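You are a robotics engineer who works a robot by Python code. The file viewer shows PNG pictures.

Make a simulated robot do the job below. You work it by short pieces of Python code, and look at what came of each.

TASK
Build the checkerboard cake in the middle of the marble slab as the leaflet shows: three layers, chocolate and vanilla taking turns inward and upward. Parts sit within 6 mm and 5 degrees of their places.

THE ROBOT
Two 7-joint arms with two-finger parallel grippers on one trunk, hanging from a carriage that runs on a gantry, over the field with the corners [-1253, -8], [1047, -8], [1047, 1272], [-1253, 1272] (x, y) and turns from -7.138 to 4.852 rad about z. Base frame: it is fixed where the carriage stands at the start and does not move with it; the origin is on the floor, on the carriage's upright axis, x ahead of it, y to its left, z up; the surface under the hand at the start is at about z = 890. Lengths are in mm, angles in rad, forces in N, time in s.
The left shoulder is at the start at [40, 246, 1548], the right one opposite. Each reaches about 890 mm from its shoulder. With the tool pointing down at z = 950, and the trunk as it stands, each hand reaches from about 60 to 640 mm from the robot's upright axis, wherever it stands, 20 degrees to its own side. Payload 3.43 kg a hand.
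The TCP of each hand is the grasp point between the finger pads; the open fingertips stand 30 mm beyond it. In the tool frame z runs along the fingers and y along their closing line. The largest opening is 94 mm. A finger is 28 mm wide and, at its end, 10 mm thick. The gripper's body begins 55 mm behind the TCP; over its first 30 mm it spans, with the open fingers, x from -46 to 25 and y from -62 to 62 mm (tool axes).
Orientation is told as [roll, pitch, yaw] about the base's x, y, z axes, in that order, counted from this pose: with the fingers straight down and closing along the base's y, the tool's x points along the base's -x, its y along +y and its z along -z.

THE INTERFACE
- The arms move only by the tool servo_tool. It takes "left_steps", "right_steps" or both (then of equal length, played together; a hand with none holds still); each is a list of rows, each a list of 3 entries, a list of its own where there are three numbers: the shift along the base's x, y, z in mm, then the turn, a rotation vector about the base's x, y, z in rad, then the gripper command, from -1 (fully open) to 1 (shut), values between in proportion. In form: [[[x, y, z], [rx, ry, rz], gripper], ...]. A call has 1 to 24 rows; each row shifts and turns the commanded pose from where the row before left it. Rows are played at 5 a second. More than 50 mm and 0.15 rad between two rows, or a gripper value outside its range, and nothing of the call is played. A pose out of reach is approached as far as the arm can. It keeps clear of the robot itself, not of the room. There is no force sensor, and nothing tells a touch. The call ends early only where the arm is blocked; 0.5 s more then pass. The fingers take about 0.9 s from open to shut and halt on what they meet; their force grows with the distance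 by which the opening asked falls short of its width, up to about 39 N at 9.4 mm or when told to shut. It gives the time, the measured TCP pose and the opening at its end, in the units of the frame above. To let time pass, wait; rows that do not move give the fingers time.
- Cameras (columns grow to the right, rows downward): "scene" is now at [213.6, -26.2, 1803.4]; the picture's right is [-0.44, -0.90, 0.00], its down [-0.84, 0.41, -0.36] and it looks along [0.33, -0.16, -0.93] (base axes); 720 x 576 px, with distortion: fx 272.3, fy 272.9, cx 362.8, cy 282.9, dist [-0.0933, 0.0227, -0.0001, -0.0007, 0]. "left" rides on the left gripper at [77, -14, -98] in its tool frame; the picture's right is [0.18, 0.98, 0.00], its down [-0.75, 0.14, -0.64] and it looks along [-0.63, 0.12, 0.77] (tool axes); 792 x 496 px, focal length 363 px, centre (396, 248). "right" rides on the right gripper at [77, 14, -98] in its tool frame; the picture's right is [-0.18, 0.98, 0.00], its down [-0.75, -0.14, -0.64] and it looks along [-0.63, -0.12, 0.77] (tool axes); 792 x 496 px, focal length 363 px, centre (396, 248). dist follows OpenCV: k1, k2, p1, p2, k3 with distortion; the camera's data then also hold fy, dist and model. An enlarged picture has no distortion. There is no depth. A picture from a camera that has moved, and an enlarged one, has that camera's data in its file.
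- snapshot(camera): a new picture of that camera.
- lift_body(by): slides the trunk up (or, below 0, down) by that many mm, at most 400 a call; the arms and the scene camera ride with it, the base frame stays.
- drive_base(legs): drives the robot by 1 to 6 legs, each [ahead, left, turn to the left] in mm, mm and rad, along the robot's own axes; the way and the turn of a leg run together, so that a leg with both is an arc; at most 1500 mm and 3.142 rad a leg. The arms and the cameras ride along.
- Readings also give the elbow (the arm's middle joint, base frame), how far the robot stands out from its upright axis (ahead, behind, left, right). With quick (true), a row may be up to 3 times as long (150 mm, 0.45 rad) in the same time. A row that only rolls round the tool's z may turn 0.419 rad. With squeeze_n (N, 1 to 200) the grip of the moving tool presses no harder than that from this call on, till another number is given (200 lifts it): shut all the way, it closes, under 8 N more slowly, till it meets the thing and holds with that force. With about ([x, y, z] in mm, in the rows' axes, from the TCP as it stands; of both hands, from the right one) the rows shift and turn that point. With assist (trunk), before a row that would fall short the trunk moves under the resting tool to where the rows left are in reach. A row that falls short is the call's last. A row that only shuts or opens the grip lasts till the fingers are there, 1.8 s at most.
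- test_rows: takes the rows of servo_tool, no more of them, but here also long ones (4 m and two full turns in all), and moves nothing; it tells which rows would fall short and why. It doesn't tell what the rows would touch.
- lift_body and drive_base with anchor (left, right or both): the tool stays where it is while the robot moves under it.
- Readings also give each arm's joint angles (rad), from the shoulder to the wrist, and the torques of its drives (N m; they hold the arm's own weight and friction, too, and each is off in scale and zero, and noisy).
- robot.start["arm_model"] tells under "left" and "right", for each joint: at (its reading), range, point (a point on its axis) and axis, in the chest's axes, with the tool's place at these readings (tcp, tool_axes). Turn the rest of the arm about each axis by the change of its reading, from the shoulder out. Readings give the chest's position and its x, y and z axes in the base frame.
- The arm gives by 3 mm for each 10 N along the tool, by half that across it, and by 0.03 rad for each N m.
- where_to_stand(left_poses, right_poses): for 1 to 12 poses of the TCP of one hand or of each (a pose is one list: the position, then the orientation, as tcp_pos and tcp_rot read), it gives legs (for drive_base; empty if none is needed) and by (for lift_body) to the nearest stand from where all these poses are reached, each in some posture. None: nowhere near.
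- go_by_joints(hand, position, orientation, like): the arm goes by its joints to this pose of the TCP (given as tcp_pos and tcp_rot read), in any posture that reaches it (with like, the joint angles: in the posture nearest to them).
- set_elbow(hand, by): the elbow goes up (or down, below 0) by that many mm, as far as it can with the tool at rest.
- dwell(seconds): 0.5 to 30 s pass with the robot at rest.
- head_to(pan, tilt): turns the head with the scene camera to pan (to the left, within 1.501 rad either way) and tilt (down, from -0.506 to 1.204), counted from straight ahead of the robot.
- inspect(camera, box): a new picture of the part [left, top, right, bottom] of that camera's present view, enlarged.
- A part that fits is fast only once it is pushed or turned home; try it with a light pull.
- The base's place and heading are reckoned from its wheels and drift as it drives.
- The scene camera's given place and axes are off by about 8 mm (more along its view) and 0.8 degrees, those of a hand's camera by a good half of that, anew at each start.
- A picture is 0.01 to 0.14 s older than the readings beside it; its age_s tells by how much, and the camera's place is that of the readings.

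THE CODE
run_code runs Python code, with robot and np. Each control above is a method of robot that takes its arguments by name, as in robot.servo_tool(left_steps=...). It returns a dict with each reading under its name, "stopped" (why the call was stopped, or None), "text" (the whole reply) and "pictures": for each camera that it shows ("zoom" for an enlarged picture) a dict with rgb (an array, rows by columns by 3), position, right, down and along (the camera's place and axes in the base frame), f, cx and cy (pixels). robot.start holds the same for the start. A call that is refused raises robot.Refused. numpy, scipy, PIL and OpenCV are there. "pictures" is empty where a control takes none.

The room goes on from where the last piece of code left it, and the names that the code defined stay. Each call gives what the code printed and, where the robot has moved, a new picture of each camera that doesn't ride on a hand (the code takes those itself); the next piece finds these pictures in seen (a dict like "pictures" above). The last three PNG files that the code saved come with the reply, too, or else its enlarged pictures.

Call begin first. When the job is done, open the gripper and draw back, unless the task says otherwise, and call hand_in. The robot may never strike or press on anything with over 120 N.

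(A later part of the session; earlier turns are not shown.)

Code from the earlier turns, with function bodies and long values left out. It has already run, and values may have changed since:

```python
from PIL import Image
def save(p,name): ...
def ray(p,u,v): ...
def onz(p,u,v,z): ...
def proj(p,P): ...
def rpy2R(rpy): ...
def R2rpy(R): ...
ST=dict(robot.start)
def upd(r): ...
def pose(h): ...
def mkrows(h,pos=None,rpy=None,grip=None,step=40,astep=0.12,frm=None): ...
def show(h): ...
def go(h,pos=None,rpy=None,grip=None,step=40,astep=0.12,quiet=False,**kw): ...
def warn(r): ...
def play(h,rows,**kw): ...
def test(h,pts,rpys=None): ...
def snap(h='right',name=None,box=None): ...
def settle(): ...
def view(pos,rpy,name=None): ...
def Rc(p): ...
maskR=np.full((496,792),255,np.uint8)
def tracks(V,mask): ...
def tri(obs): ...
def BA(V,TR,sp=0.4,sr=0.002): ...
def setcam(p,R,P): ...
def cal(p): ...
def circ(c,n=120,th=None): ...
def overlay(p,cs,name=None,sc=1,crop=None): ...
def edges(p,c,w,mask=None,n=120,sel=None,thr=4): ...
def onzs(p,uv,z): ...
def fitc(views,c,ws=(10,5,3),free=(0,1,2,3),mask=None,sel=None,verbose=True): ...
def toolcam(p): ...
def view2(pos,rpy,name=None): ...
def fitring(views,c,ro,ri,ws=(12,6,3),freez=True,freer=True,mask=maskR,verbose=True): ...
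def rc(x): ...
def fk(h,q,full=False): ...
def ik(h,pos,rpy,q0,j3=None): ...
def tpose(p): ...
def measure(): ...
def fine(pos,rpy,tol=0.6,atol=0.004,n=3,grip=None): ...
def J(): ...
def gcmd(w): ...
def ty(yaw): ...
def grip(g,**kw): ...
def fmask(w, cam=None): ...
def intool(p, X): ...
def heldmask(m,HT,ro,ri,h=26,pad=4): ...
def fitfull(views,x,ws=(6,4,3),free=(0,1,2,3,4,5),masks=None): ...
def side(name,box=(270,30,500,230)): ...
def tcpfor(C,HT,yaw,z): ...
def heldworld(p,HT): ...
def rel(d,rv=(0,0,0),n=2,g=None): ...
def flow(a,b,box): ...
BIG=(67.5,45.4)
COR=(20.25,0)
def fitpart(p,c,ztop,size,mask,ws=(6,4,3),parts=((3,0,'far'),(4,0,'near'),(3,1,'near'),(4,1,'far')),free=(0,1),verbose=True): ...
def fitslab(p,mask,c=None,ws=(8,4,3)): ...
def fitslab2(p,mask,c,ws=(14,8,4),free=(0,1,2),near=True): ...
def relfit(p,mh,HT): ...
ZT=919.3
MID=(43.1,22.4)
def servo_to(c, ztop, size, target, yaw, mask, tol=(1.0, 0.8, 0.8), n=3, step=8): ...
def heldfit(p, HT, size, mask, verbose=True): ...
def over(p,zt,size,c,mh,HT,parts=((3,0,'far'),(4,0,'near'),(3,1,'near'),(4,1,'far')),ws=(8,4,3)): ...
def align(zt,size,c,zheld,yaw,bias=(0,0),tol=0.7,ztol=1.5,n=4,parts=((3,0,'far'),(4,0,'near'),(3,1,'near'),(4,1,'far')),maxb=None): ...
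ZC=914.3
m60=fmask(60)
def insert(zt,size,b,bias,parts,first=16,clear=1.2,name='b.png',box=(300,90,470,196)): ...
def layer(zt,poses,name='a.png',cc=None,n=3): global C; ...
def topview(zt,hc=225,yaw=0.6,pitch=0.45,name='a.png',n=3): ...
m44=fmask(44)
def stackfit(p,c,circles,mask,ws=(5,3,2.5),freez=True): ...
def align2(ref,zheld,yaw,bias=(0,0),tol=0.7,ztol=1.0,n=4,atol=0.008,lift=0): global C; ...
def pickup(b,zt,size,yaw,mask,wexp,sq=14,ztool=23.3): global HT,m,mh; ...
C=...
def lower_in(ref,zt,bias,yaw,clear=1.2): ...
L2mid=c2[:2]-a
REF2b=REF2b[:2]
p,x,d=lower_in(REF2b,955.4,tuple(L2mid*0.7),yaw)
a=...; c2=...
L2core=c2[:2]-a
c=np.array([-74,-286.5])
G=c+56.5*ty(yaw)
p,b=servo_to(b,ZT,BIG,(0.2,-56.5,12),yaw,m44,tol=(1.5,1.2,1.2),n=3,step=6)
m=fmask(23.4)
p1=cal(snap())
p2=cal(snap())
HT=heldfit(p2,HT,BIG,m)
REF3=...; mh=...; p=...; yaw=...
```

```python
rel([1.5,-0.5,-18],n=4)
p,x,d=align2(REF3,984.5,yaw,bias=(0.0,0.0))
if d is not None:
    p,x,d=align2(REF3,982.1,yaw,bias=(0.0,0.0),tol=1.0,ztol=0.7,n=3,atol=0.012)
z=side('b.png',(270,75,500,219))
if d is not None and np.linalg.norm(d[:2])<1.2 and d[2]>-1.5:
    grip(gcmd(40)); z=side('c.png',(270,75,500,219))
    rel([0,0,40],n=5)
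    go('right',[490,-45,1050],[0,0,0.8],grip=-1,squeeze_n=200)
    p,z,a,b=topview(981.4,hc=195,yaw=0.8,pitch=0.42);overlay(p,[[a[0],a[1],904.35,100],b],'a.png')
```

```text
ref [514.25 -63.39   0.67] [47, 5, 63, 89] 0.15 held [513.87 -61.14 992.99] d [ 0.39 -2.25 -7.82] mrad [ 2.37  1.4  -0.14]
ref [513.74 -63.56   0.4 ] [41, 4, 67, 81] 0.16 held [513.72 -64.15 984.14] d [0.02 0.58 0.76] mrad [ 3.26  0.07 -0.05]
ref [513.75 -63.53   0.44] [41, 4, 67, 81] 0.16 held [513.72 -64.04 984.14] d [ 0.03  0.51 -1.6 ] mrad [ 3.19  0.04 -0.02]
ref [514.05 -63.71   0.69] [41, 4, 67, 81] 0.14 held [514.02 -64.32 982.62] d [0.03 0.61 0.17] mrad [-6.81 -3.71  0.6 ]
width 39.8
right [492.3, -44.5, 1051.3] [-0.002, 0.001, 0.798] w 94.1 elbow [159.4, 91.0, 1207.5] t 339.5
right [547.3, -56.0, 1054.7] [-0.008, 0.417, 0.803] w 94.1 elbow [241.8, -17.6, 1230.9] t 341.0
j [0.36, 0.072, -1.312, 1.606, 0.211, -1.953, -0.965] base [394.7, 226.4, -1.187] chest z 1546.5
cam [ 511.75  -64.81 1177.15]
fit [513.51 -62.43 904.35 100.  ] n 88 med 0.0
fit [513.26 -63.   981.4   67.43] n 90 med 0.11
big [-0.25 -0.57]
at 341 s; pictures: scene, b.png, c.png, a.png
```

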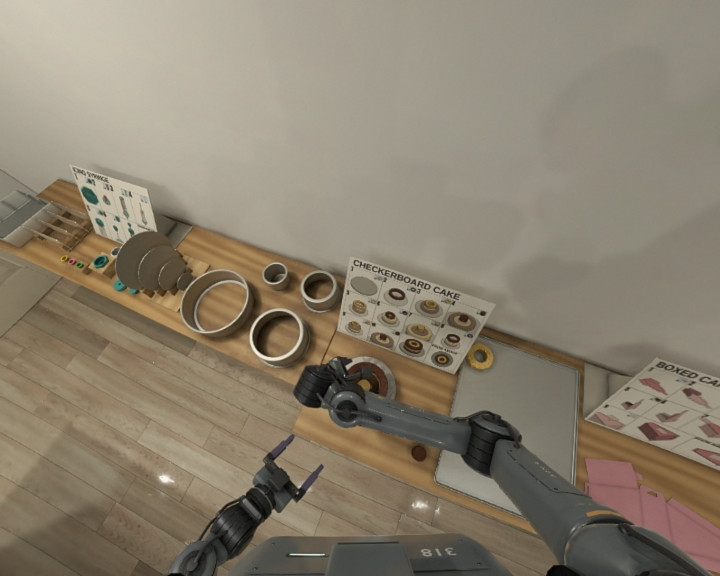

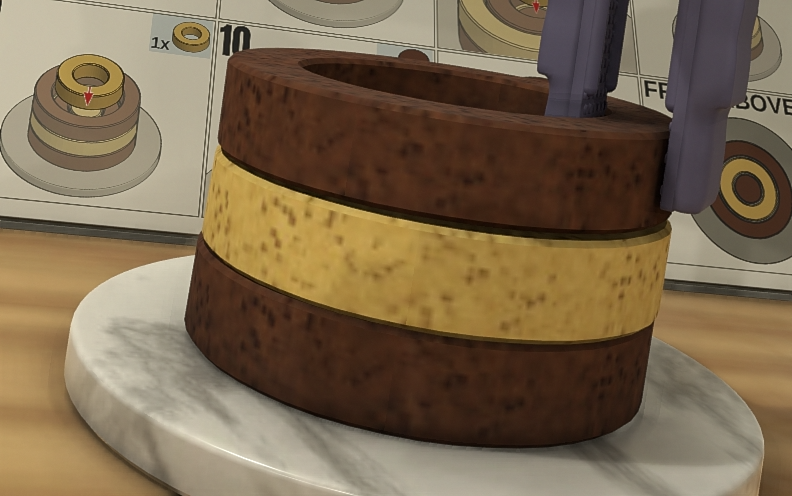

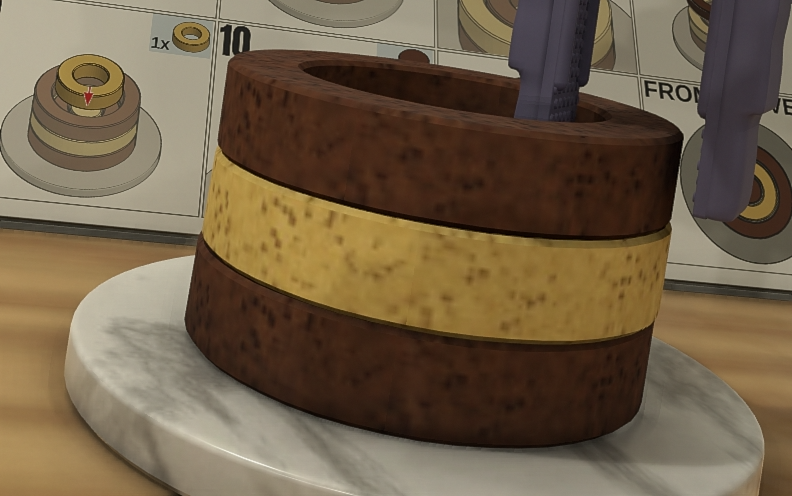

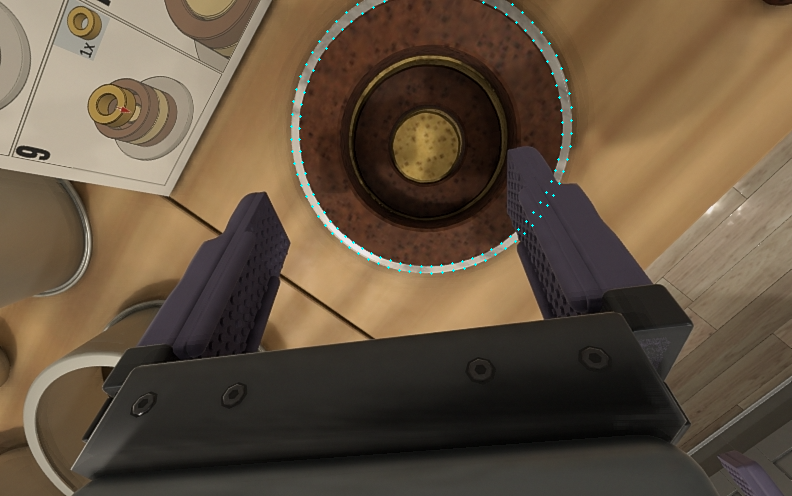

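```python
L3big=b[:2]-a
go('right',[450,-60,1050],[0,0,0.6],step=30,astep=0.1)
go('right',[260,-110,1020],[0,0,0.1]);go('right',[150,-190,1000],[0,0,-0.1])
go('right',[145,-280,990],[0,0,-0.1],step=25);J()
p,P,R=measure();p=cal(p);show('right')
b=fitpart(p,[189.3,-291.7],ZT,MID,maskR,ws=(16,10,5,3));overlay(p,rc(b),'a.png',2)
S=robot.snapshot(camera='scene')['pictures']['scene'];u,v=proj(S,[200,-290,1100])[0]
z=snap('scene',box=[u-75,v-60,u+75,v+60]);ZS=z
overlay(z,[[P[0],P[1],P[2]+h,55] for h in(70,130,190)],'b.png',2);
```

```text
right [449.9, -58.6, 1049.2] [0.005, -0.004, 0.601] w 94.1 elbow [130.7, 96.4, 1212.7] t 342.9
right [257.1, -110.1, 1020.7] [0.001, 0.009, 0.103] w 94.1 elbow [111.2, 210.2, 1236.0] t 344.4
right [154.2, -189.0, 998.3] [0.002, -0.004, -0.102] w 94.1 elbow [186.4, 165.4, 1212.3] t 345.7
right [140.6, -280.3, 989.4] [0.002, -0.002, -0.102] w 94.1 elbow [186.7, 73.5, 1206.1] t 346.9
j [-0.014, -0.003, 0.415, 1.593, 0.429, -1.581, -1.93] base [394.7, 226.4, -1.187] chest z 1546.7
right [141.0, -280.5, 989.6] [0.0, -0.002, -0.102] w 94.1 elbow [185.9, 73.6, 1211.3] t 347.4
part [ 186.   -290.78  919.3    43.1    22.4 ] [109, 80, 63, 68] med 0.16
at 347 s; pictures: scene, a.png, b.png
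```

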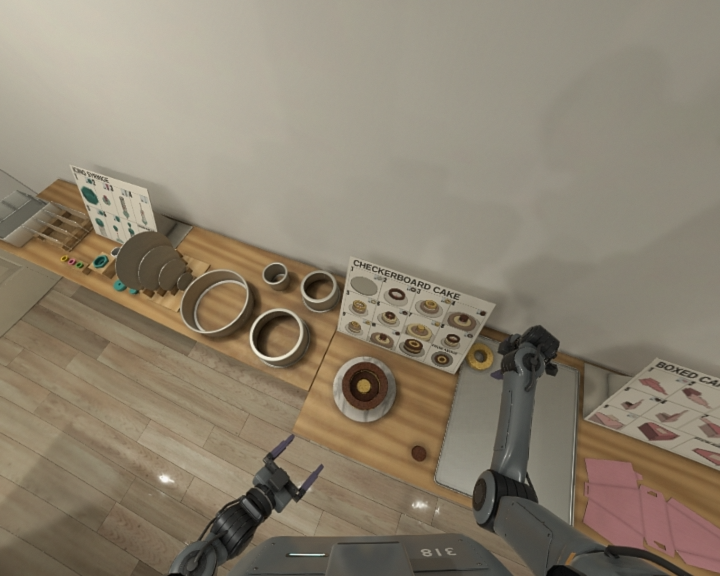

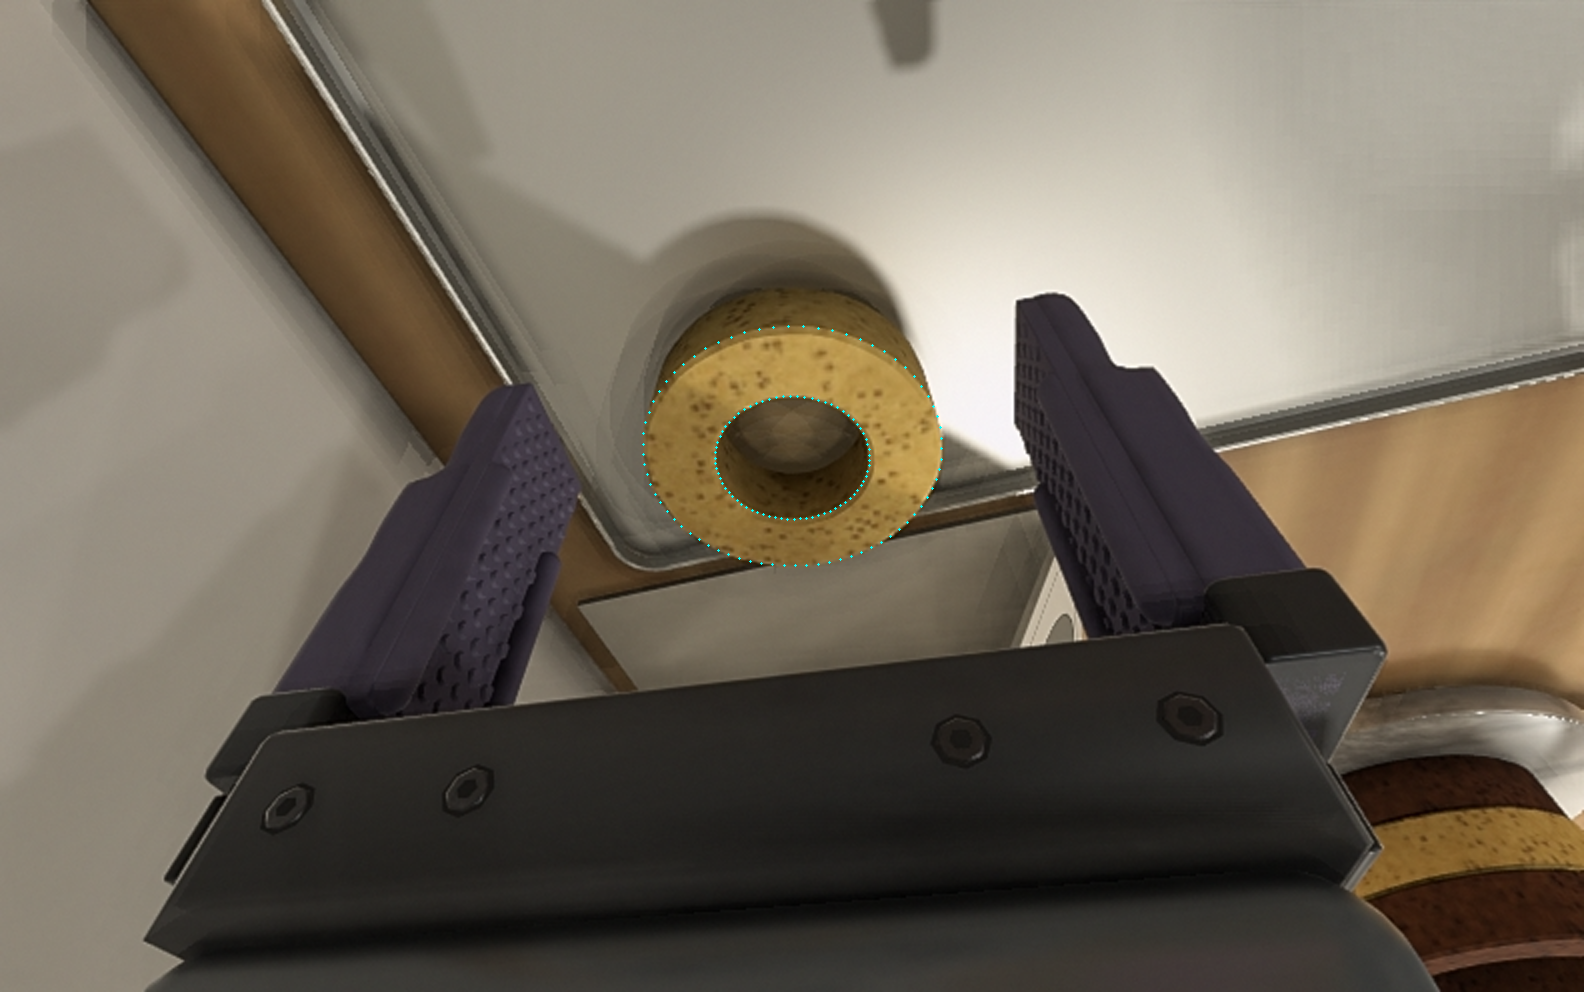

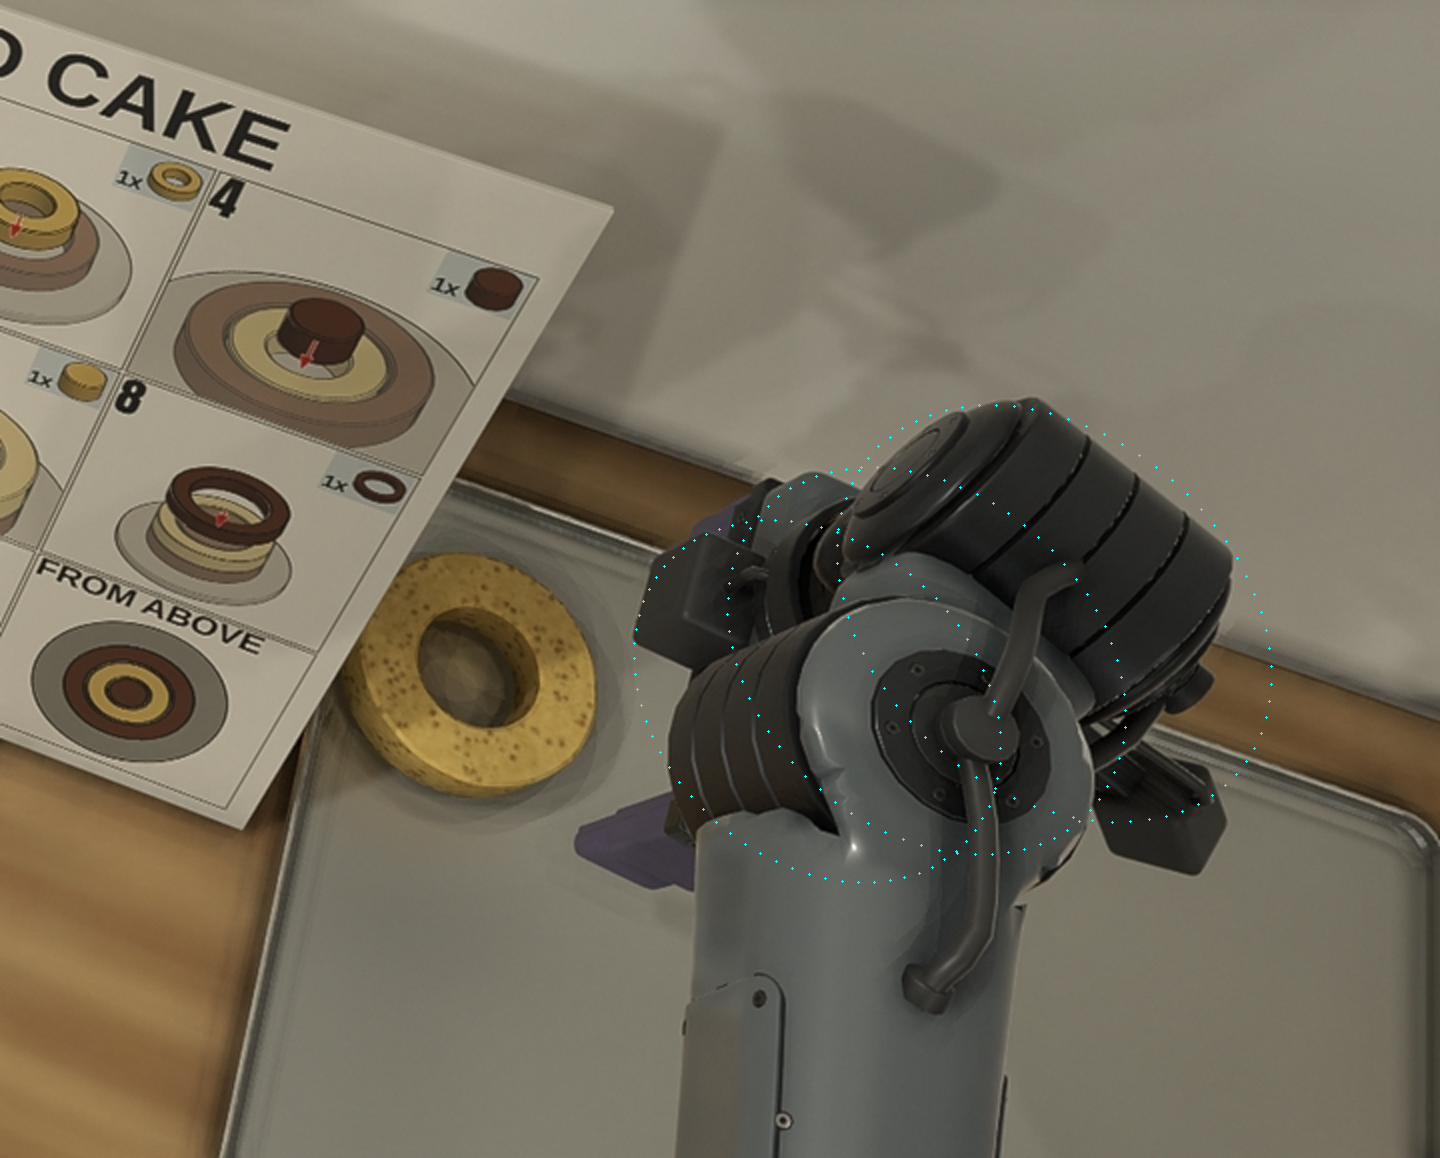

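```python
e1=onz(p,290,302,892);e2=onz(p,515,256,892);print(e1,e2)
d=ray(ZS,613/2,208/2);o=ZS['position'];f=onz(ZS,243/2,829/2,890);print('foot by scene',f,'top corner at same x',o+d*(f[0]-o[0])/d[0])
yaw=-0.05
if min(e1[0],e2[0])-b[0]>62:
    go('right',[165,-288,965],[0,0,yaw],step=15);J()
    p,b=servo_to(b,ZT,MID,(0.3,-1.1,36),yaw,maskR,tol=(1.5,1.0,1.5),n=3,step=6);J()
    overlay(p,rc(b),'a.png');z=snap('scene','b.png',box=[u-75,v-60,u+75,v+60])
```

```text
[ 250.98 -398.8   892.  ] [ 251.84 -221.27  892.  ]
foot by scene [ 254.26 -217.84  890.  ] top corner at same x [ 254.26 -373.95 1141.8 ]
right [165.4, -286.8, 966.7] [-0.002, 0.006, -0.055] w 94.1 elbow [197.9, 66.1, 1211.8] t 348.4
j [0.021, -0.019, 0.36, 1.501, 0.511, -1.504, -2.002] base [394.7, 226.4, -1.187] chest z 1548.4
part [ 187.54 -291.22  919.49] in tool [-21.13  -3.57  48.5 ] mrad [ 1.11 -6.49  4.85]
part [ 187.89 -291.51  919.29] in tool [ 0.19 -2.08 36.06] mrad [ 0.18  0.76 -0.6 ]
j [0.044, -0.038, 0.339, 1.45, 0.504, -1.468, -1.981] base [394.7, 226.4, -1.187] chest z 1548.4
at 351 s; pictures: scene, a.png, b.png
```

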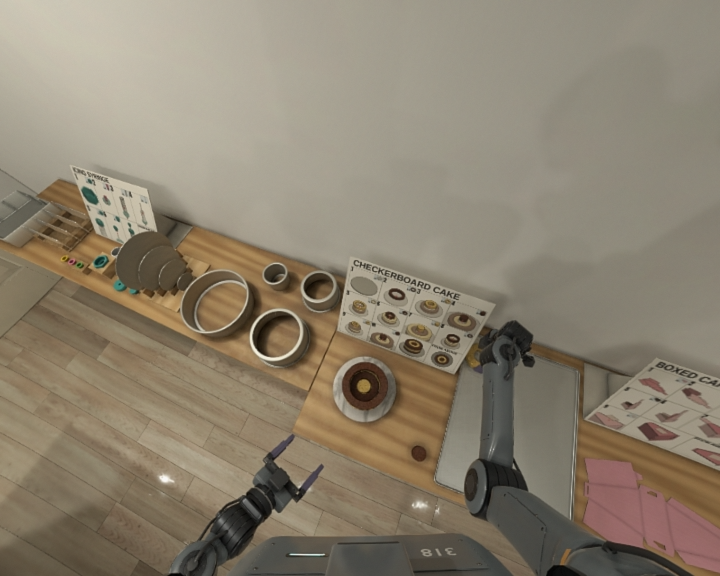

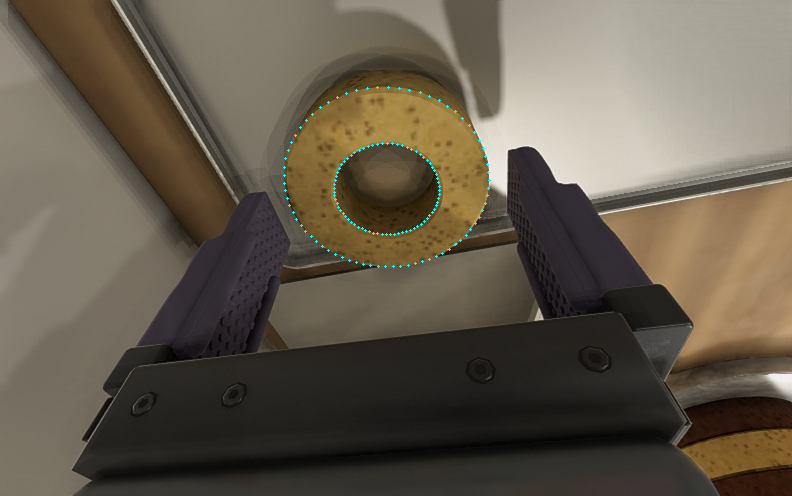

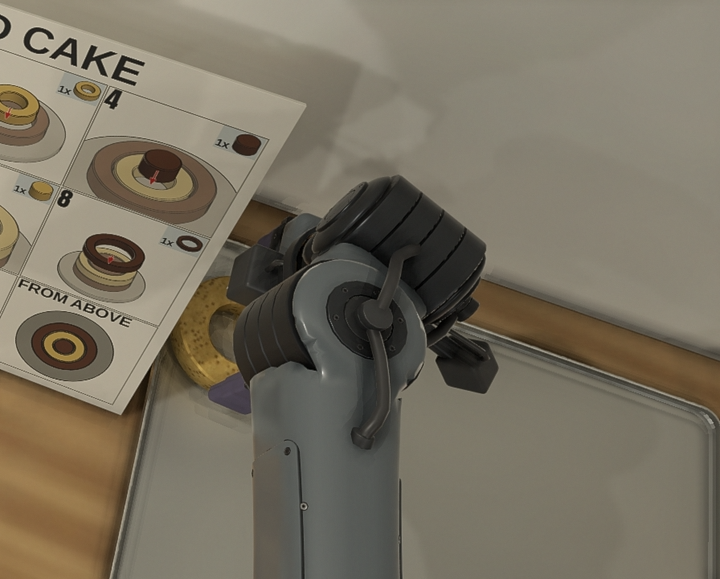

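```python
ok=pickup(b,ZT,MID,yaw,maskR,85.8)
if ok:
    go('right',[155,-265,985],[0,0,yaw],step=15)
    go('right',[160,-140,1010],[0,0,0.0],step=25)
    go('right',[360,-80,1048],[0,0,0.7],step=25,astep=0.1);J()
    yaw=1.2
    if ST['right_tcp_pos'][2]>1042:
        go('right',[514,-63,1048],[0,0,yaw],step=25,astep=0.1);J()
        p,P,R=measure();p=cal(p)
        REF4=[(0,0,904.35,100,'far'),(*L3big,981.4,67.5,'far'),(*L3big,981.4,45.4,'near')]
        x,cnt,med=stackfit(p,C,REF4,mh);print(x,cnt,med,heldworld(p,HT))
        overlay(p,[[x[0]+dx,x[1]+dy,z+x[2],r] for dx,dy,z,r,s in REF4]+[[*heldworld(p,HT),43.1]],'a.png');z=side('b.png',(270,110,500,254))
```

```text
part [ 187.86 -291.51  919.29] in tool [ 0.24 -2.09 36.06] mrad [ 0.09  0.84 -0.63]
part [ 186.66 -291.49  919.86] in tool [ 0.92 -0.58 22.73] mrad [ 0.54 -0.05 -2.31]
width 86.0
part [  0.9    1.09 -22.75  43.1   22.4 ] [75, 74, 57, 63] med 0.13
part [  0.91   1.05 -22.8   43.1   22.4 ] [75, 74, 56, 89] med 0.13
HT [ 0.91 -1.05 22.8 ] 86.0
right [157.8, -266.4, 987.5] [0.001, -0.003, -0.048] w 86.0 elbow [186.6, 87.0, 1207.2] t 357.5
right [158.3, -140.0, 1008.5] [0.002, 0.005, -0.004] w 86.0 elbow [177.4, 214.7, 1227.0] t 359.1
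right [359.9, -77.4, 1047.1] [-0.003, 0.006, 0.703] w 86.0 elbow [86.5, 152.4, 1230.4] t 361.3
j [-0.353, 0.267, -0.511, 2.119, 0.354, -1.691, -1.677] base [394.7, 226.4, -1.187] chest z 1548.2
right [514.2, -61.2, 1050.8] [0.001, -0.008, 1.204] w 86.0 elbow [189.4, 90.3, 1207.8] t 363.1
j [-0.049, 0.068, -0.766, 1.831, 0.122, -1.749, -1.747] base [394.7, 226.4, -1.187] chest z 1548.2
[513.86 -63.86  -0.79] [59, 80, 56] 0.11 [ 514.39  -63.03 1027.59]
at 364 s; pictures: scene, c.png, a.png, b.png
```

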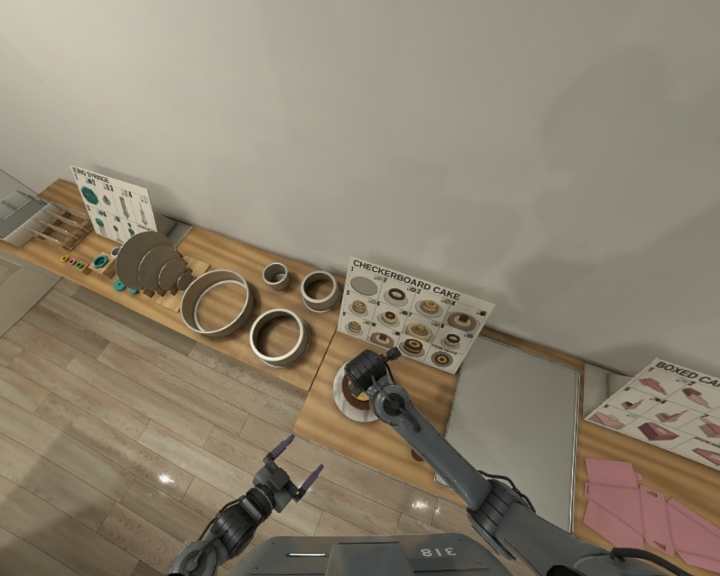

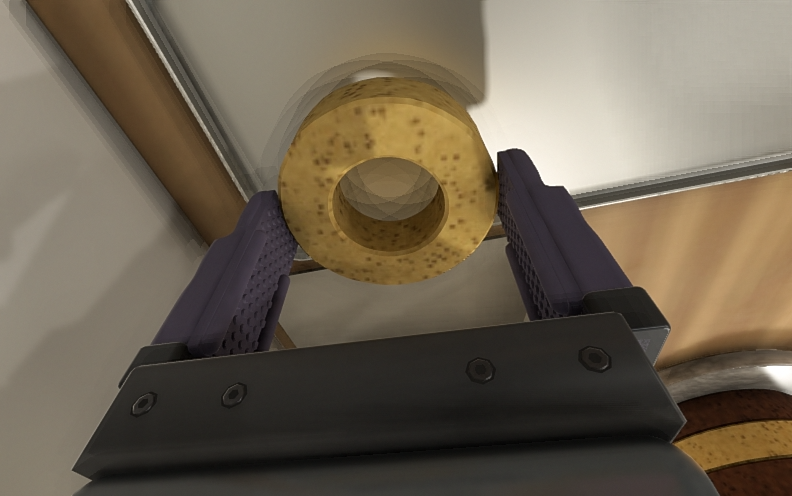

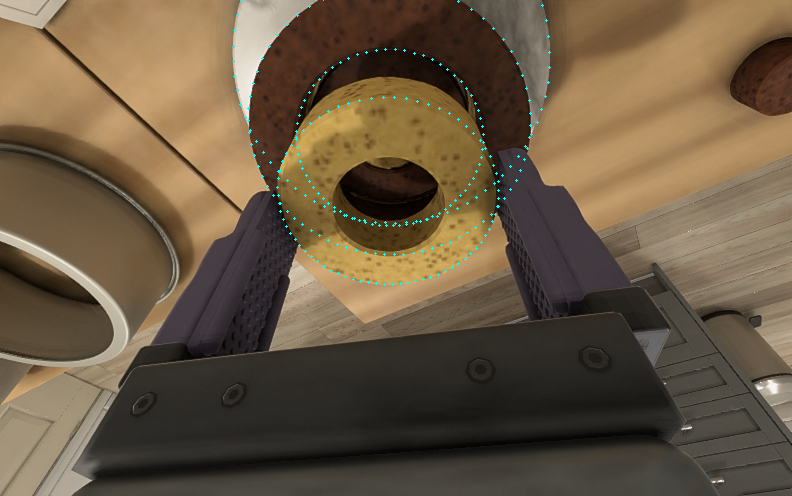

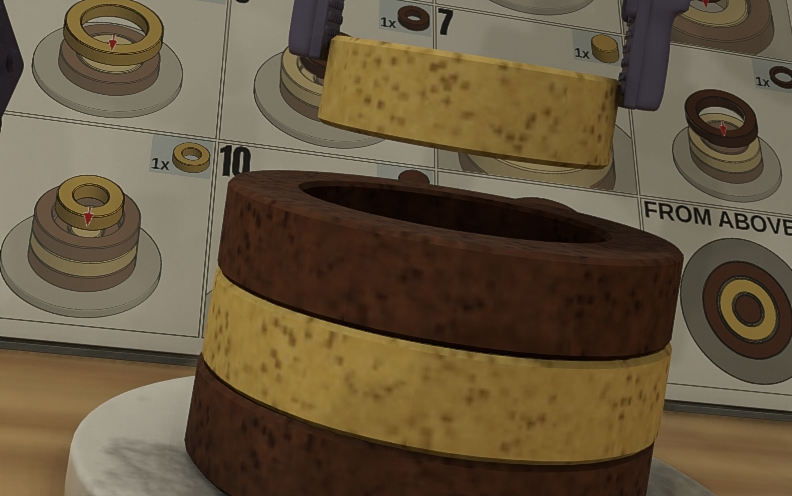

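```python
p,x,d=lower_in(REF4,981.4,(-0.2,-0.5),yaw)
z=side('c.png',(300,130,470,236))
if d is not None and np.linalg.norm(d[:2])<1.6 and d[2]>-1.5:
    grip(-1.0);rel([0,0,35],n=5);z=side('a.png',(300,120,470,226))
    go('right',[510,-60,1055],[0,0,0.9],grip=-1,squeeze_n=200)
    p,z,a,b=topview(981.4,hc=195,yaw=0.8,pitch=0.42)
    c=fitc([z],[a[0],a[1],981.4,43.3],ws=(10,6,4),free=(0,1,3));c2=fitc([z],[c[0],c[1],981.4,22.4],ws=(4,3),free=(0,1,3))
    print(c[:2]-a,c2[:2]-a)
    im=overlay(z,[b,c,c2],None,2);Image.fromarray(np.clip(im*1.2,0,255).astype(np.uint8)).save('b.png')
```

```text
ref [513.96 -63.91  -0.78] [59, 80, 60] 0.12 held [ 514.39  -63.03 1027.59] d [ -0.63  -1.39 -17.97] mrad [-4.45  5.02 -2.44]
ref [514.43 -64.09  -1.17] [59, 71, 0] 0.1 held [ 513.61  -66.09 1006.19] d [0.62 1.5  3.04] mrad [-3.4  -2.81 -1.56]
ref [513.27 -63.6    0.33] [58, 71, 25] 0.11 held [ 512.57  -63.27 1010.6 ] d [ 0.5  -0.83  0.13] mrad [-2.49 -3.54 -2.29]
ref [513.02 -63.11  -1.72] [58, 74, 36] 0.09 held [ 513.63  -63.13 1009.31] d [-0.81 -0.48 -0.63] mrad [1.77 3.37 1.14]
ref [513.24 -64.12  -1.05] [57, 73, 3] 0.1 held [ 512.82  -64.55 1008.79] d [ 0.22 -0.07  0.56] mrad [0.21 5.21 3.76]
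ref [512.92 -63.82  -0.71] [55, 78, 0] 0.11 held [ 512.26  -64.34 1003.09] d [ 0.47  0.02 -0.4 ] mrad [0.91 6.23 3.88]
ref [514.05 -63.59   0.5 ] [55, 134, 1] 0.11 held [513.92 -62.99 998.02] d [-0.07 -1.1  -0.62] mrad [-0.19  5.37  3.42]
ref [514.07 -63.58   0.51] [55, 134, 1] 0.11 held [513.91 -62.99 998.02] d [-0.03 -1.09 -5.52] mrad [-0.18  5.23  3.42]
ref [513.76 -62.68  -0.67] [58, 129, 0] 0.14 held [513.49 -64.08 990.14] d [0.07 0.9  1.18] mrad [ 4.8  -3.15  3.37]
ref [515.09 -62.81  -0.45] [54, 131, 0] 0.14 held [515.45 -63.23 991.32] d [-0.56 -0.09  0.22] mrad [-2.51 -0.71 -3.29]
width 94.2
right [510.6, -61.1, 1052.9] [0.001, -0.004, 0.901] w 94.2 elbow [185.0, 81.8, 1205.7] t 377.7
right [550.5, -50.2, 1056.0] [-0.003, 0.428, 0.798] w 94.2 elbow [244.9, -23.8, 1233.5] t 379.2
j [0.38, 0.061, -1.353, 1.59, 0.279, -1.965, -0.995] base [394.7, 226.4, -1.187] chest z 1548.0
cam [ 515.76  -60.69 1178.39]
fit [513.78 -63.72 904.35 100.  ] n 86 med 0.2
fit [513.52 -64.13 981.4   67.63] n 87 med 0.12
big [-0.26 -0.4 ]
fit [514.59 -63.46 981.4   43.63] n 113 med 0.09
fit [514.6  -63.47 981.4   22.5 ] n 120 med 0.05
[0.82 0.26] [0.82 0.25]
at 380 s; pictures: scene, c.png, a.png, b.png
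```

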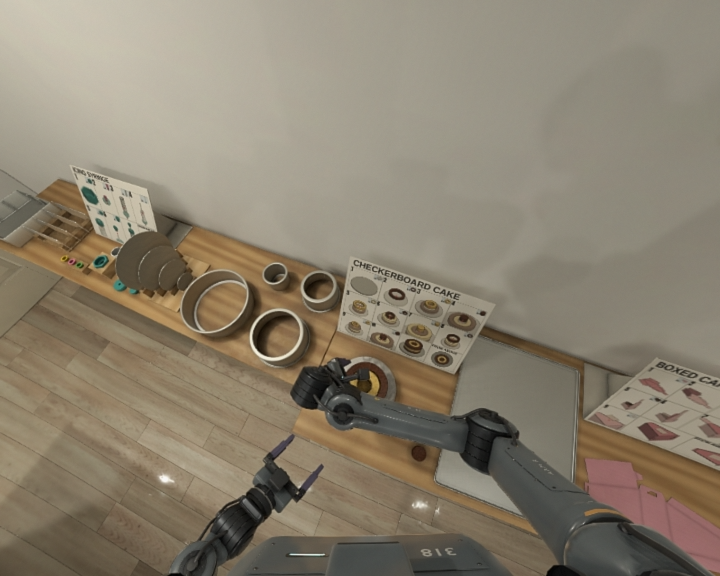

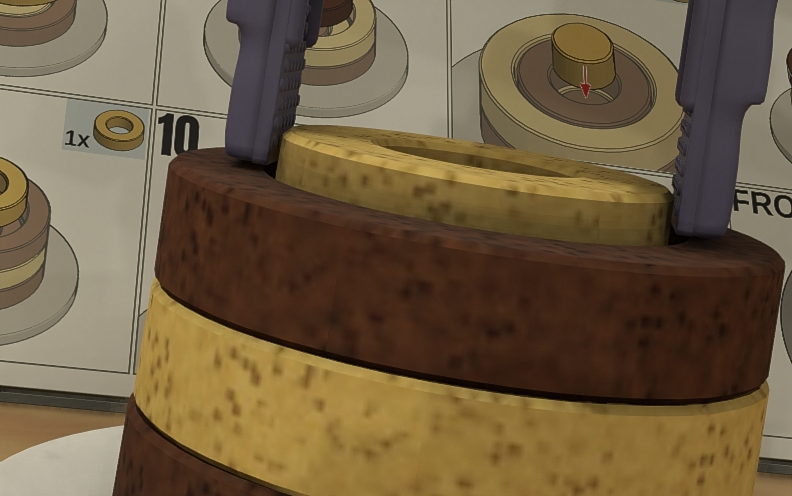

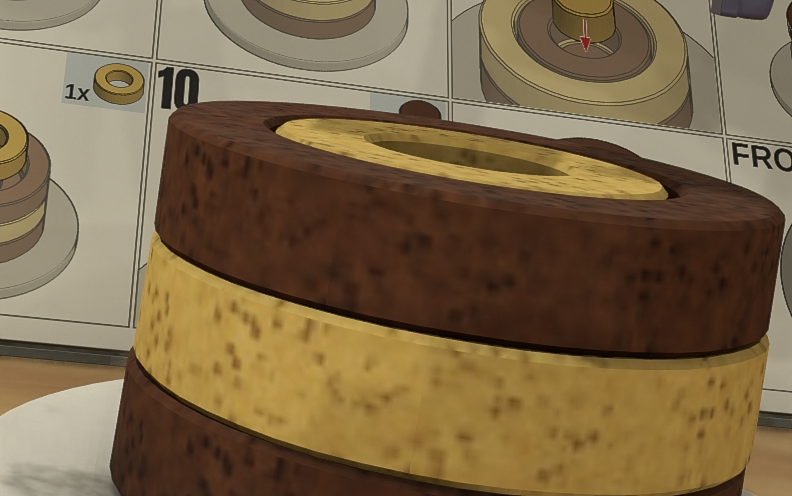

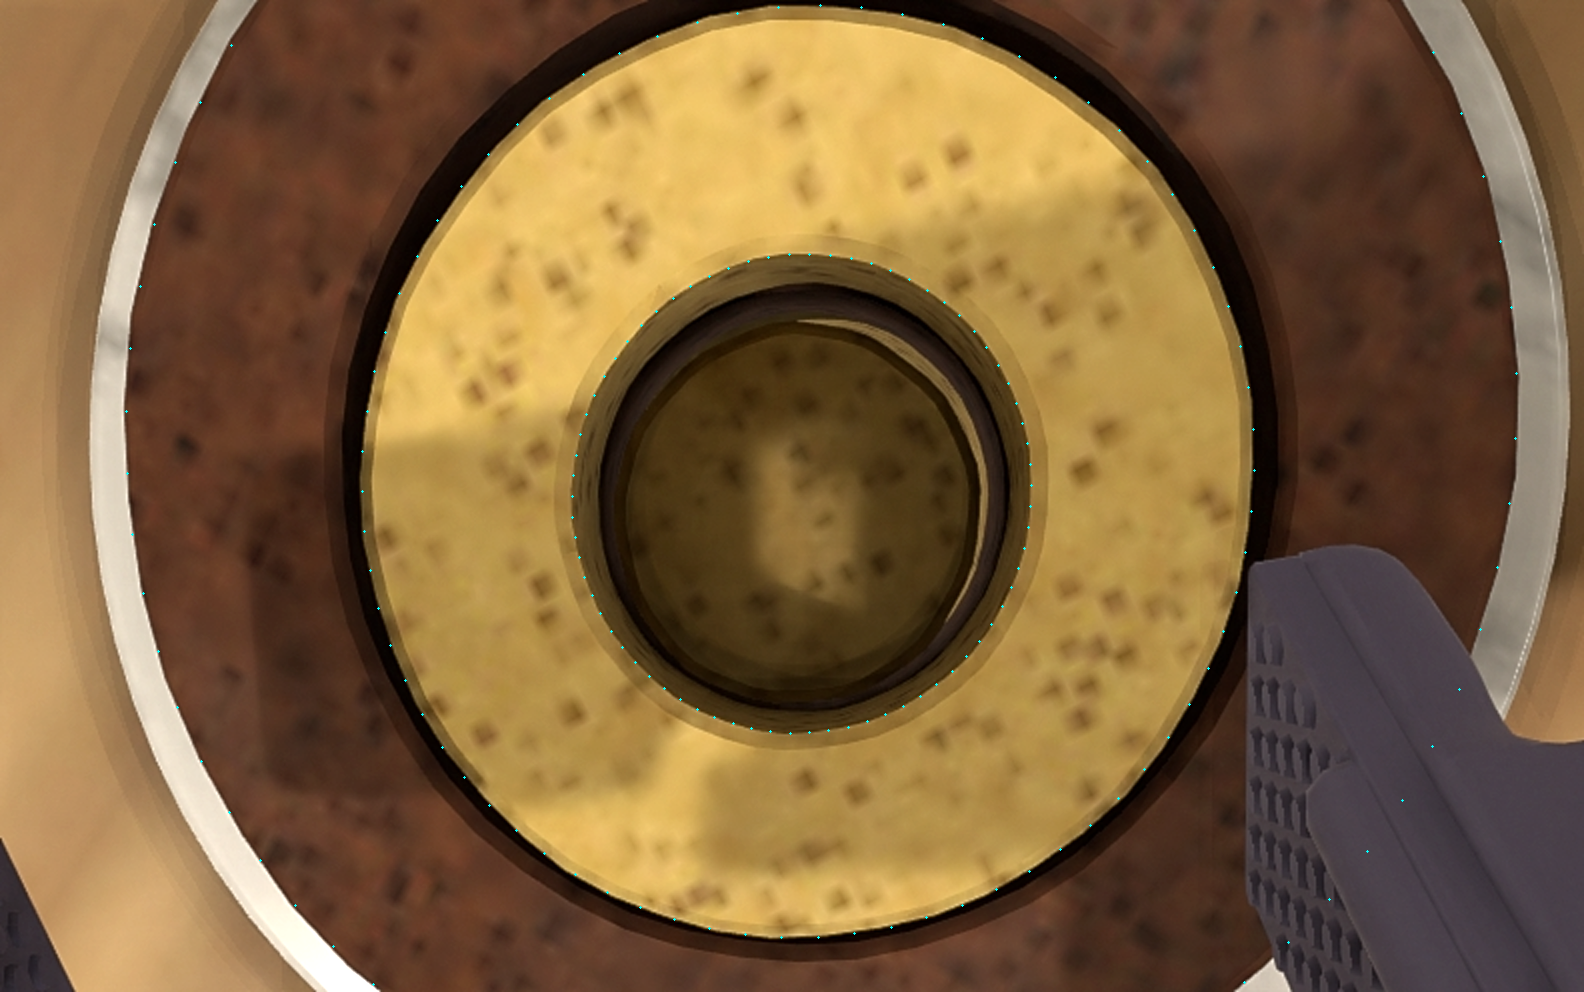

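```python
L3mid=c2[:2]-a;L3big=(L3big+b[:2]-a)/2
go('right',[450,-60,1050],[0,0,0.7],step=30,astep=0.1)
yaw=0.9
go('right',[350,-20,1020],[0,0,yaw],grip=gcmd(60));J()
print(test('right',[[320,20,990],[297,52,975],[297,52,937]]))
```

```text
right [449.9, -61.1, 1049.6] [0.009, -0.001, 0.704] w 94.2 elbow [129.9, 93.3, 1211.2] t 381.1
right [350.0, -20.8, 1017.1] [-0.01, 0.002, 0.898] w 60.4 elbow [49.2, 174.2, 1246.3] t 382.1
j [-0.466, 0.349, -0.611, 2.128, 0.387, -1.543, -1.782] base [394.8, 226.4, -1.187] chest z 1547.2
every row is in reach
at 382 s; pictures: scene
```

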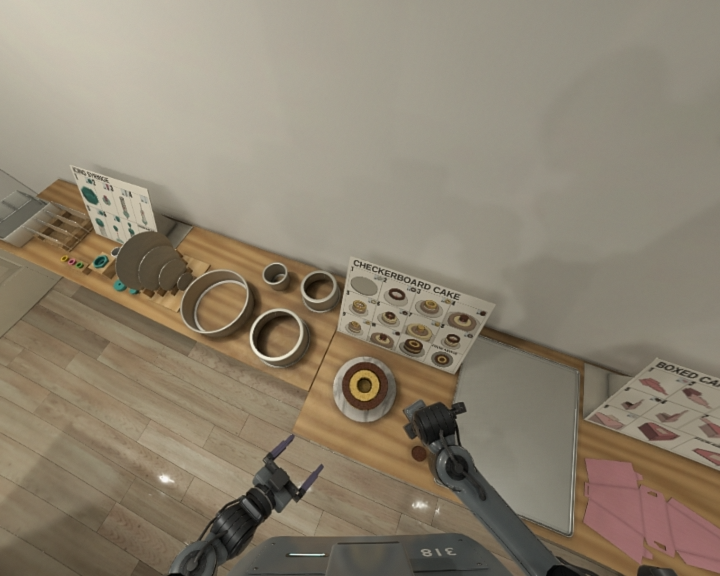

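```python
go('right',[297,52,975],[0,0,yaw],step=20);J()
p,P,R=measure();p=cal(p);show('right')
b=fitpart(p,[297,52.5],ZC,COR,m60,ws=(14,8,4,3));overlay(p,[b[:4]],'a.png')
p,b=servo_to(b,ZC,COR,(0.3,-1.1,36),yaw,m60,tol=(1.5,1.5,2),n=2);J()
ok=pickup(b,ZC,COR,yaw,m60,39.9,sq=12)
if ok:
    go('right',[320,20,1000],[0,0,yaw],step=20)
    go('right',[390,-40,1048],[0,0,1.0],step=20);J()
    yaw=1.2
    if ST['right_tcp_pos'][2]>1042:
        go('right',[514,-63,1046],[0,0,yaw],step=25,astep=0.1);J()
        p,P,R=measure();p=cal(p)
        REF5=[(*L3big,981.4,67.5,'far'),(*L3mid,981.4,43.3,'far'),(*L3mid,981.4,22.4,'near'),(0,0,904.35,100,'far')]
        x,cnt,med=stackfit(p,C,REF5,mh,ws=(6,4,3));print(x,cnt,med,heldworld(p,HT))
        overlay(p,[[x[0]+dx,x[1]+dy,z+x[2],r] for dx,dy,z,r,s in REF5]+[[*heldworld(p,HT),20.25]],'a.png');z=side('b.png',(300,140,470,246))
```

```text
right [296.3, 51.8, 977.0] [-0.001, -0.003, 0.898] w 60.4 elbow [3.8, 224.5, 1287.5] t 383.5
j [-0.698, 0.417, -0.593, 2.112, 0.382, -1.302, -1.752] base [394.8, 226.4, -1.187] chest z 1547.2
right [296.3, 51.7, 977.1] [0.0, -0.001, 0.898] w 60.4 elbow [5.4, 223.9, 1288.3] t 384.0
part [299.05  53.35 914.3   20.25   0.  ] [104, 76] med 0.24
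part [298.46  52.87 915.88] in tool [-1.01 -1.27 63.07] mrad [-1.31 -0.1   3.2 ]
part [299.23  52.87 914.53] in tool [ 0.87 -1.42 35.1 ] mrad [ 0.63 -7.2   2.34]
j [-0.691, 0.353, -0.567, 2.014, 0.387, -1.243, -1.808] base [394.7, 226.4, -1.187] chest z 1547.2
part [299.18  52.93 914.55] in tool [ 0.78 -1.44 35.18] mrad [ 0.59 -7.24  2.3 ]
part [297.52  53.27 915.87] in tool [-0.4  -1.19 23.15] mrad [-3.02  1.29  1.92]
width 39.8
part [  0.15   1.09 -22.99  20.25   0.  ] [53, 60] med 0.11
part [ -0.07   1.11 -23.27  20.25   0.  ] [54, 61] med 0.11
HT [-0.07 -1.11 23.27] 39.8
right [321.1, 19.8, 1000.7] [0.0, -0.001, 0.908] w 39.8 elbow [21.0, 200.2, 1265.5] t 393.2
right [389.1, -39.7, 1049.3] [-0.007, 0.004, 0.996] w 39.8 elbow [76.9, 137.4, 1227.9] t 394.9
j [-0.314, 0.325, -0.684, 2.131, 0.319, -1.684, -1.758] base [394.7, 226.4, -1.187] chest z 1547.2
right [511.9, -65.4, 1043.8] [0.004, -0.005, 1.201] w 39.8 elbow [186.2, 89.0, 1207.3] t 396.6
j [-0.037, 0.079, -0.787, 1.813, 0.188, -1.74, -1.787] base [394.7, 226.4, -1.187] chest z 1547.2
[513.66 -63.46  -1.15] [128, 42, 75, 63] 0.13 [ 513.55  -63.81 1020.45]
at 397 s; pictures: scene, c.png, a.png, b.png
```

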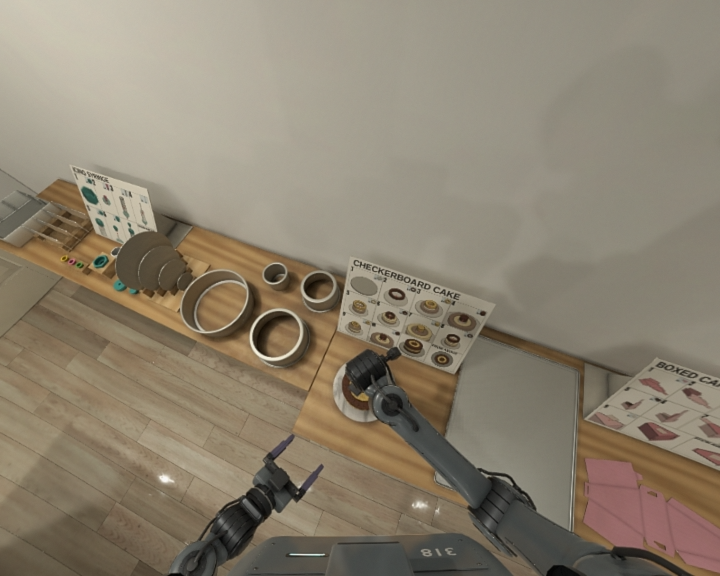

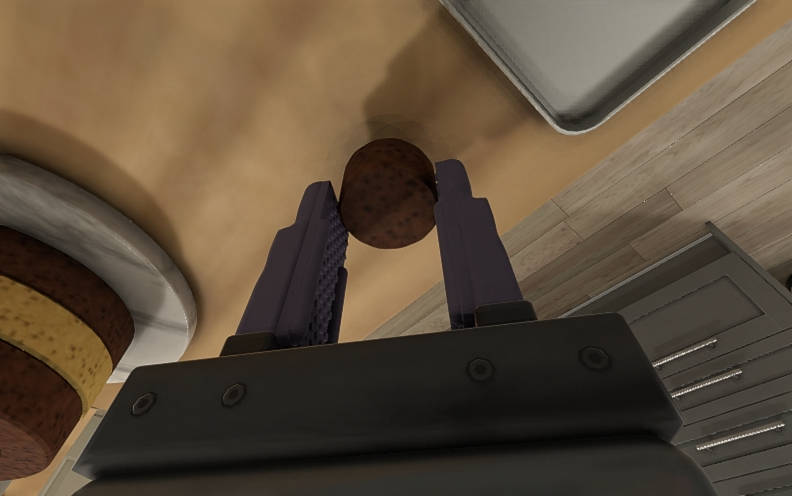

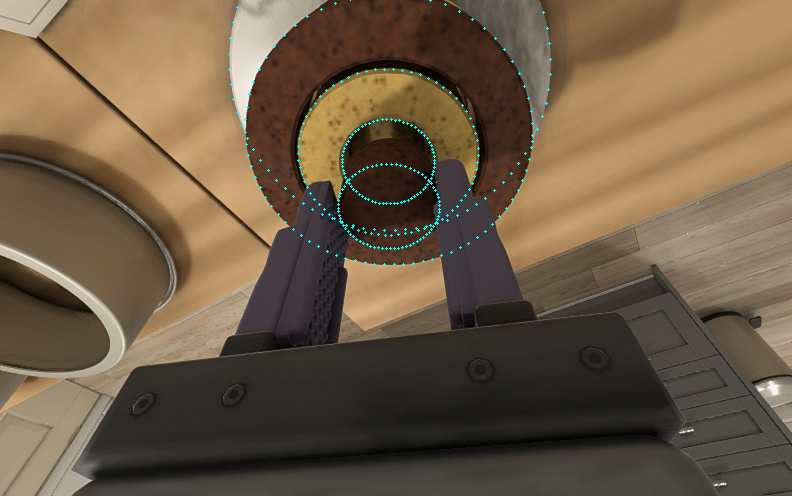

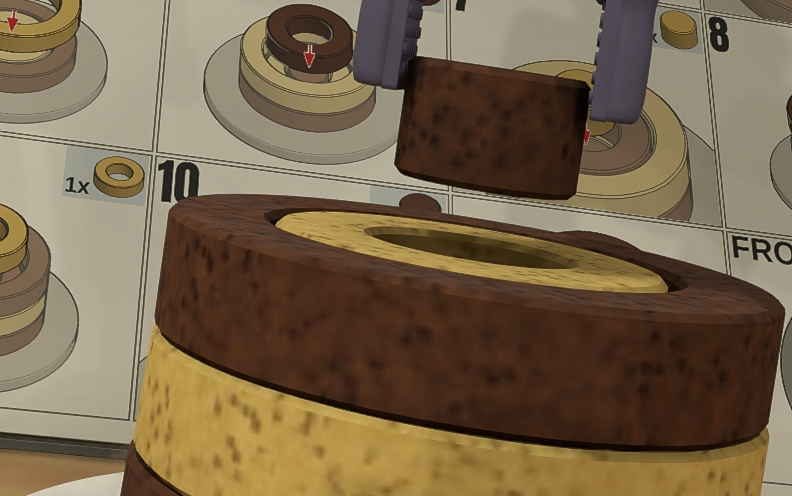

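```python
REF5=[REF5[0],REF5[1],REF5[3]]
p,x,d=lower_in(REF5,981.4,(0.4,0.0),yaw)
z=side('c.png',(300,130,470,236))
if d is not None and np.linalg.norm(d[:2])<1.6 and d[2]>-1.5:
    grip(gcmd(52));rel([0,0,35],n=5);z=side('a.png',(300,120,470,226))
    go('right',[510,-60,1055],[0,0,0.9],grip=-1,squeeze_n=200)
    p,z,a,b=topview(981.4,hc=195,yaw=0.8,pitch=0.42)
    c=fitc([z],[*(a+L3mid),981.4,43.4],ws=(6,4),free=(0,1,3));c2=fitc([z],[c[0],c[1],981.4,20.3],ws=(8,5,3),free=(0,1,3))
    print(c[:2]-a,c2[:2]-a)
    im=overlay(z,[b,c,c2],None,2);Image.fromarray(np.clip(im*1.2,0,255).astype(np.uint8)).save('b.png')
```

```text
ref [513.76 -63.49  -1.12] [128, 42, 63] 0.14 held [ 513.44  -63.8  1020.44] d [  0.72   0.31 -11.17] mrad [-5.05 -2.75 -1.36]
ref [513.81 -65.15   0.72] [128, 36, 59] 0.13 held [ 514.37  -64.98 1010.49] d [-0.16 -0.17  0.63] mrad [-4.28 -2.74  0.55]
ref [513.73 -62.44   0.87] [130, 43, 57] 0.13 held [ 515.35  -61.65 1005.24] d [-1.22 -0.79 -0.96] mrad [-4.38 -1.88  0.2 ]
ref [513.1  -63.43   1.12] [126, 65, 58] 0.14 held [514.11 -64.11 997.44] d [-0.61  0.68  0.58] mrad [-4.25 -1.5  -1.03]
ref [513.16 -63.51   1.05] [126, 65, 59] 0.15 held [514.11 -64.22 997.34] d [-0.55  0.71 -4.76] mrad [-4.19 -1.54 -1.03]
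ref [513.14 -64.58   0.51] [127, 62, 60] 0.14 held [514.13 -65.13 991.64] d [-0.6   0.55  0.4 ] mrad [ 4.8   0.82 -0.44]
width 51.9
right [510.2, -60.2, 1054.4] [0.003, -0.002, 0.897] w 94.1 elbow [178.5, 79.1, 1207.3] t 407.0
right [548.4, -50.9, 1055.0] [-0.006, 0.42, 0.801] w 94.1 elbow [243.6, -26.2, 1233.0] t 408.5
j [0.389, 0.07, -1.37, 1.599, 0.33, -1.963, -1.03] base [394.7, 226.4, -1.187] chest z 1547.0
cam [ 512.85  -62.   1176.26]
fit [513.52 -63.48 904.35 100.  ] n 86 med 0.23
fit [513.35 -64.02 981.4   67.15] n 88 med 0.12
big [-0.16 -0.54]
fit [514.4  -63.37 981.4   43.32] n 113 med 0.08
fit [514.37 -63.7  981.4   20.12] n 85 med 0.16
[0.88 0.11] [ 0.85 -0.21]
at 409 s; pictures: scene, c.png, a.png, b.png
```

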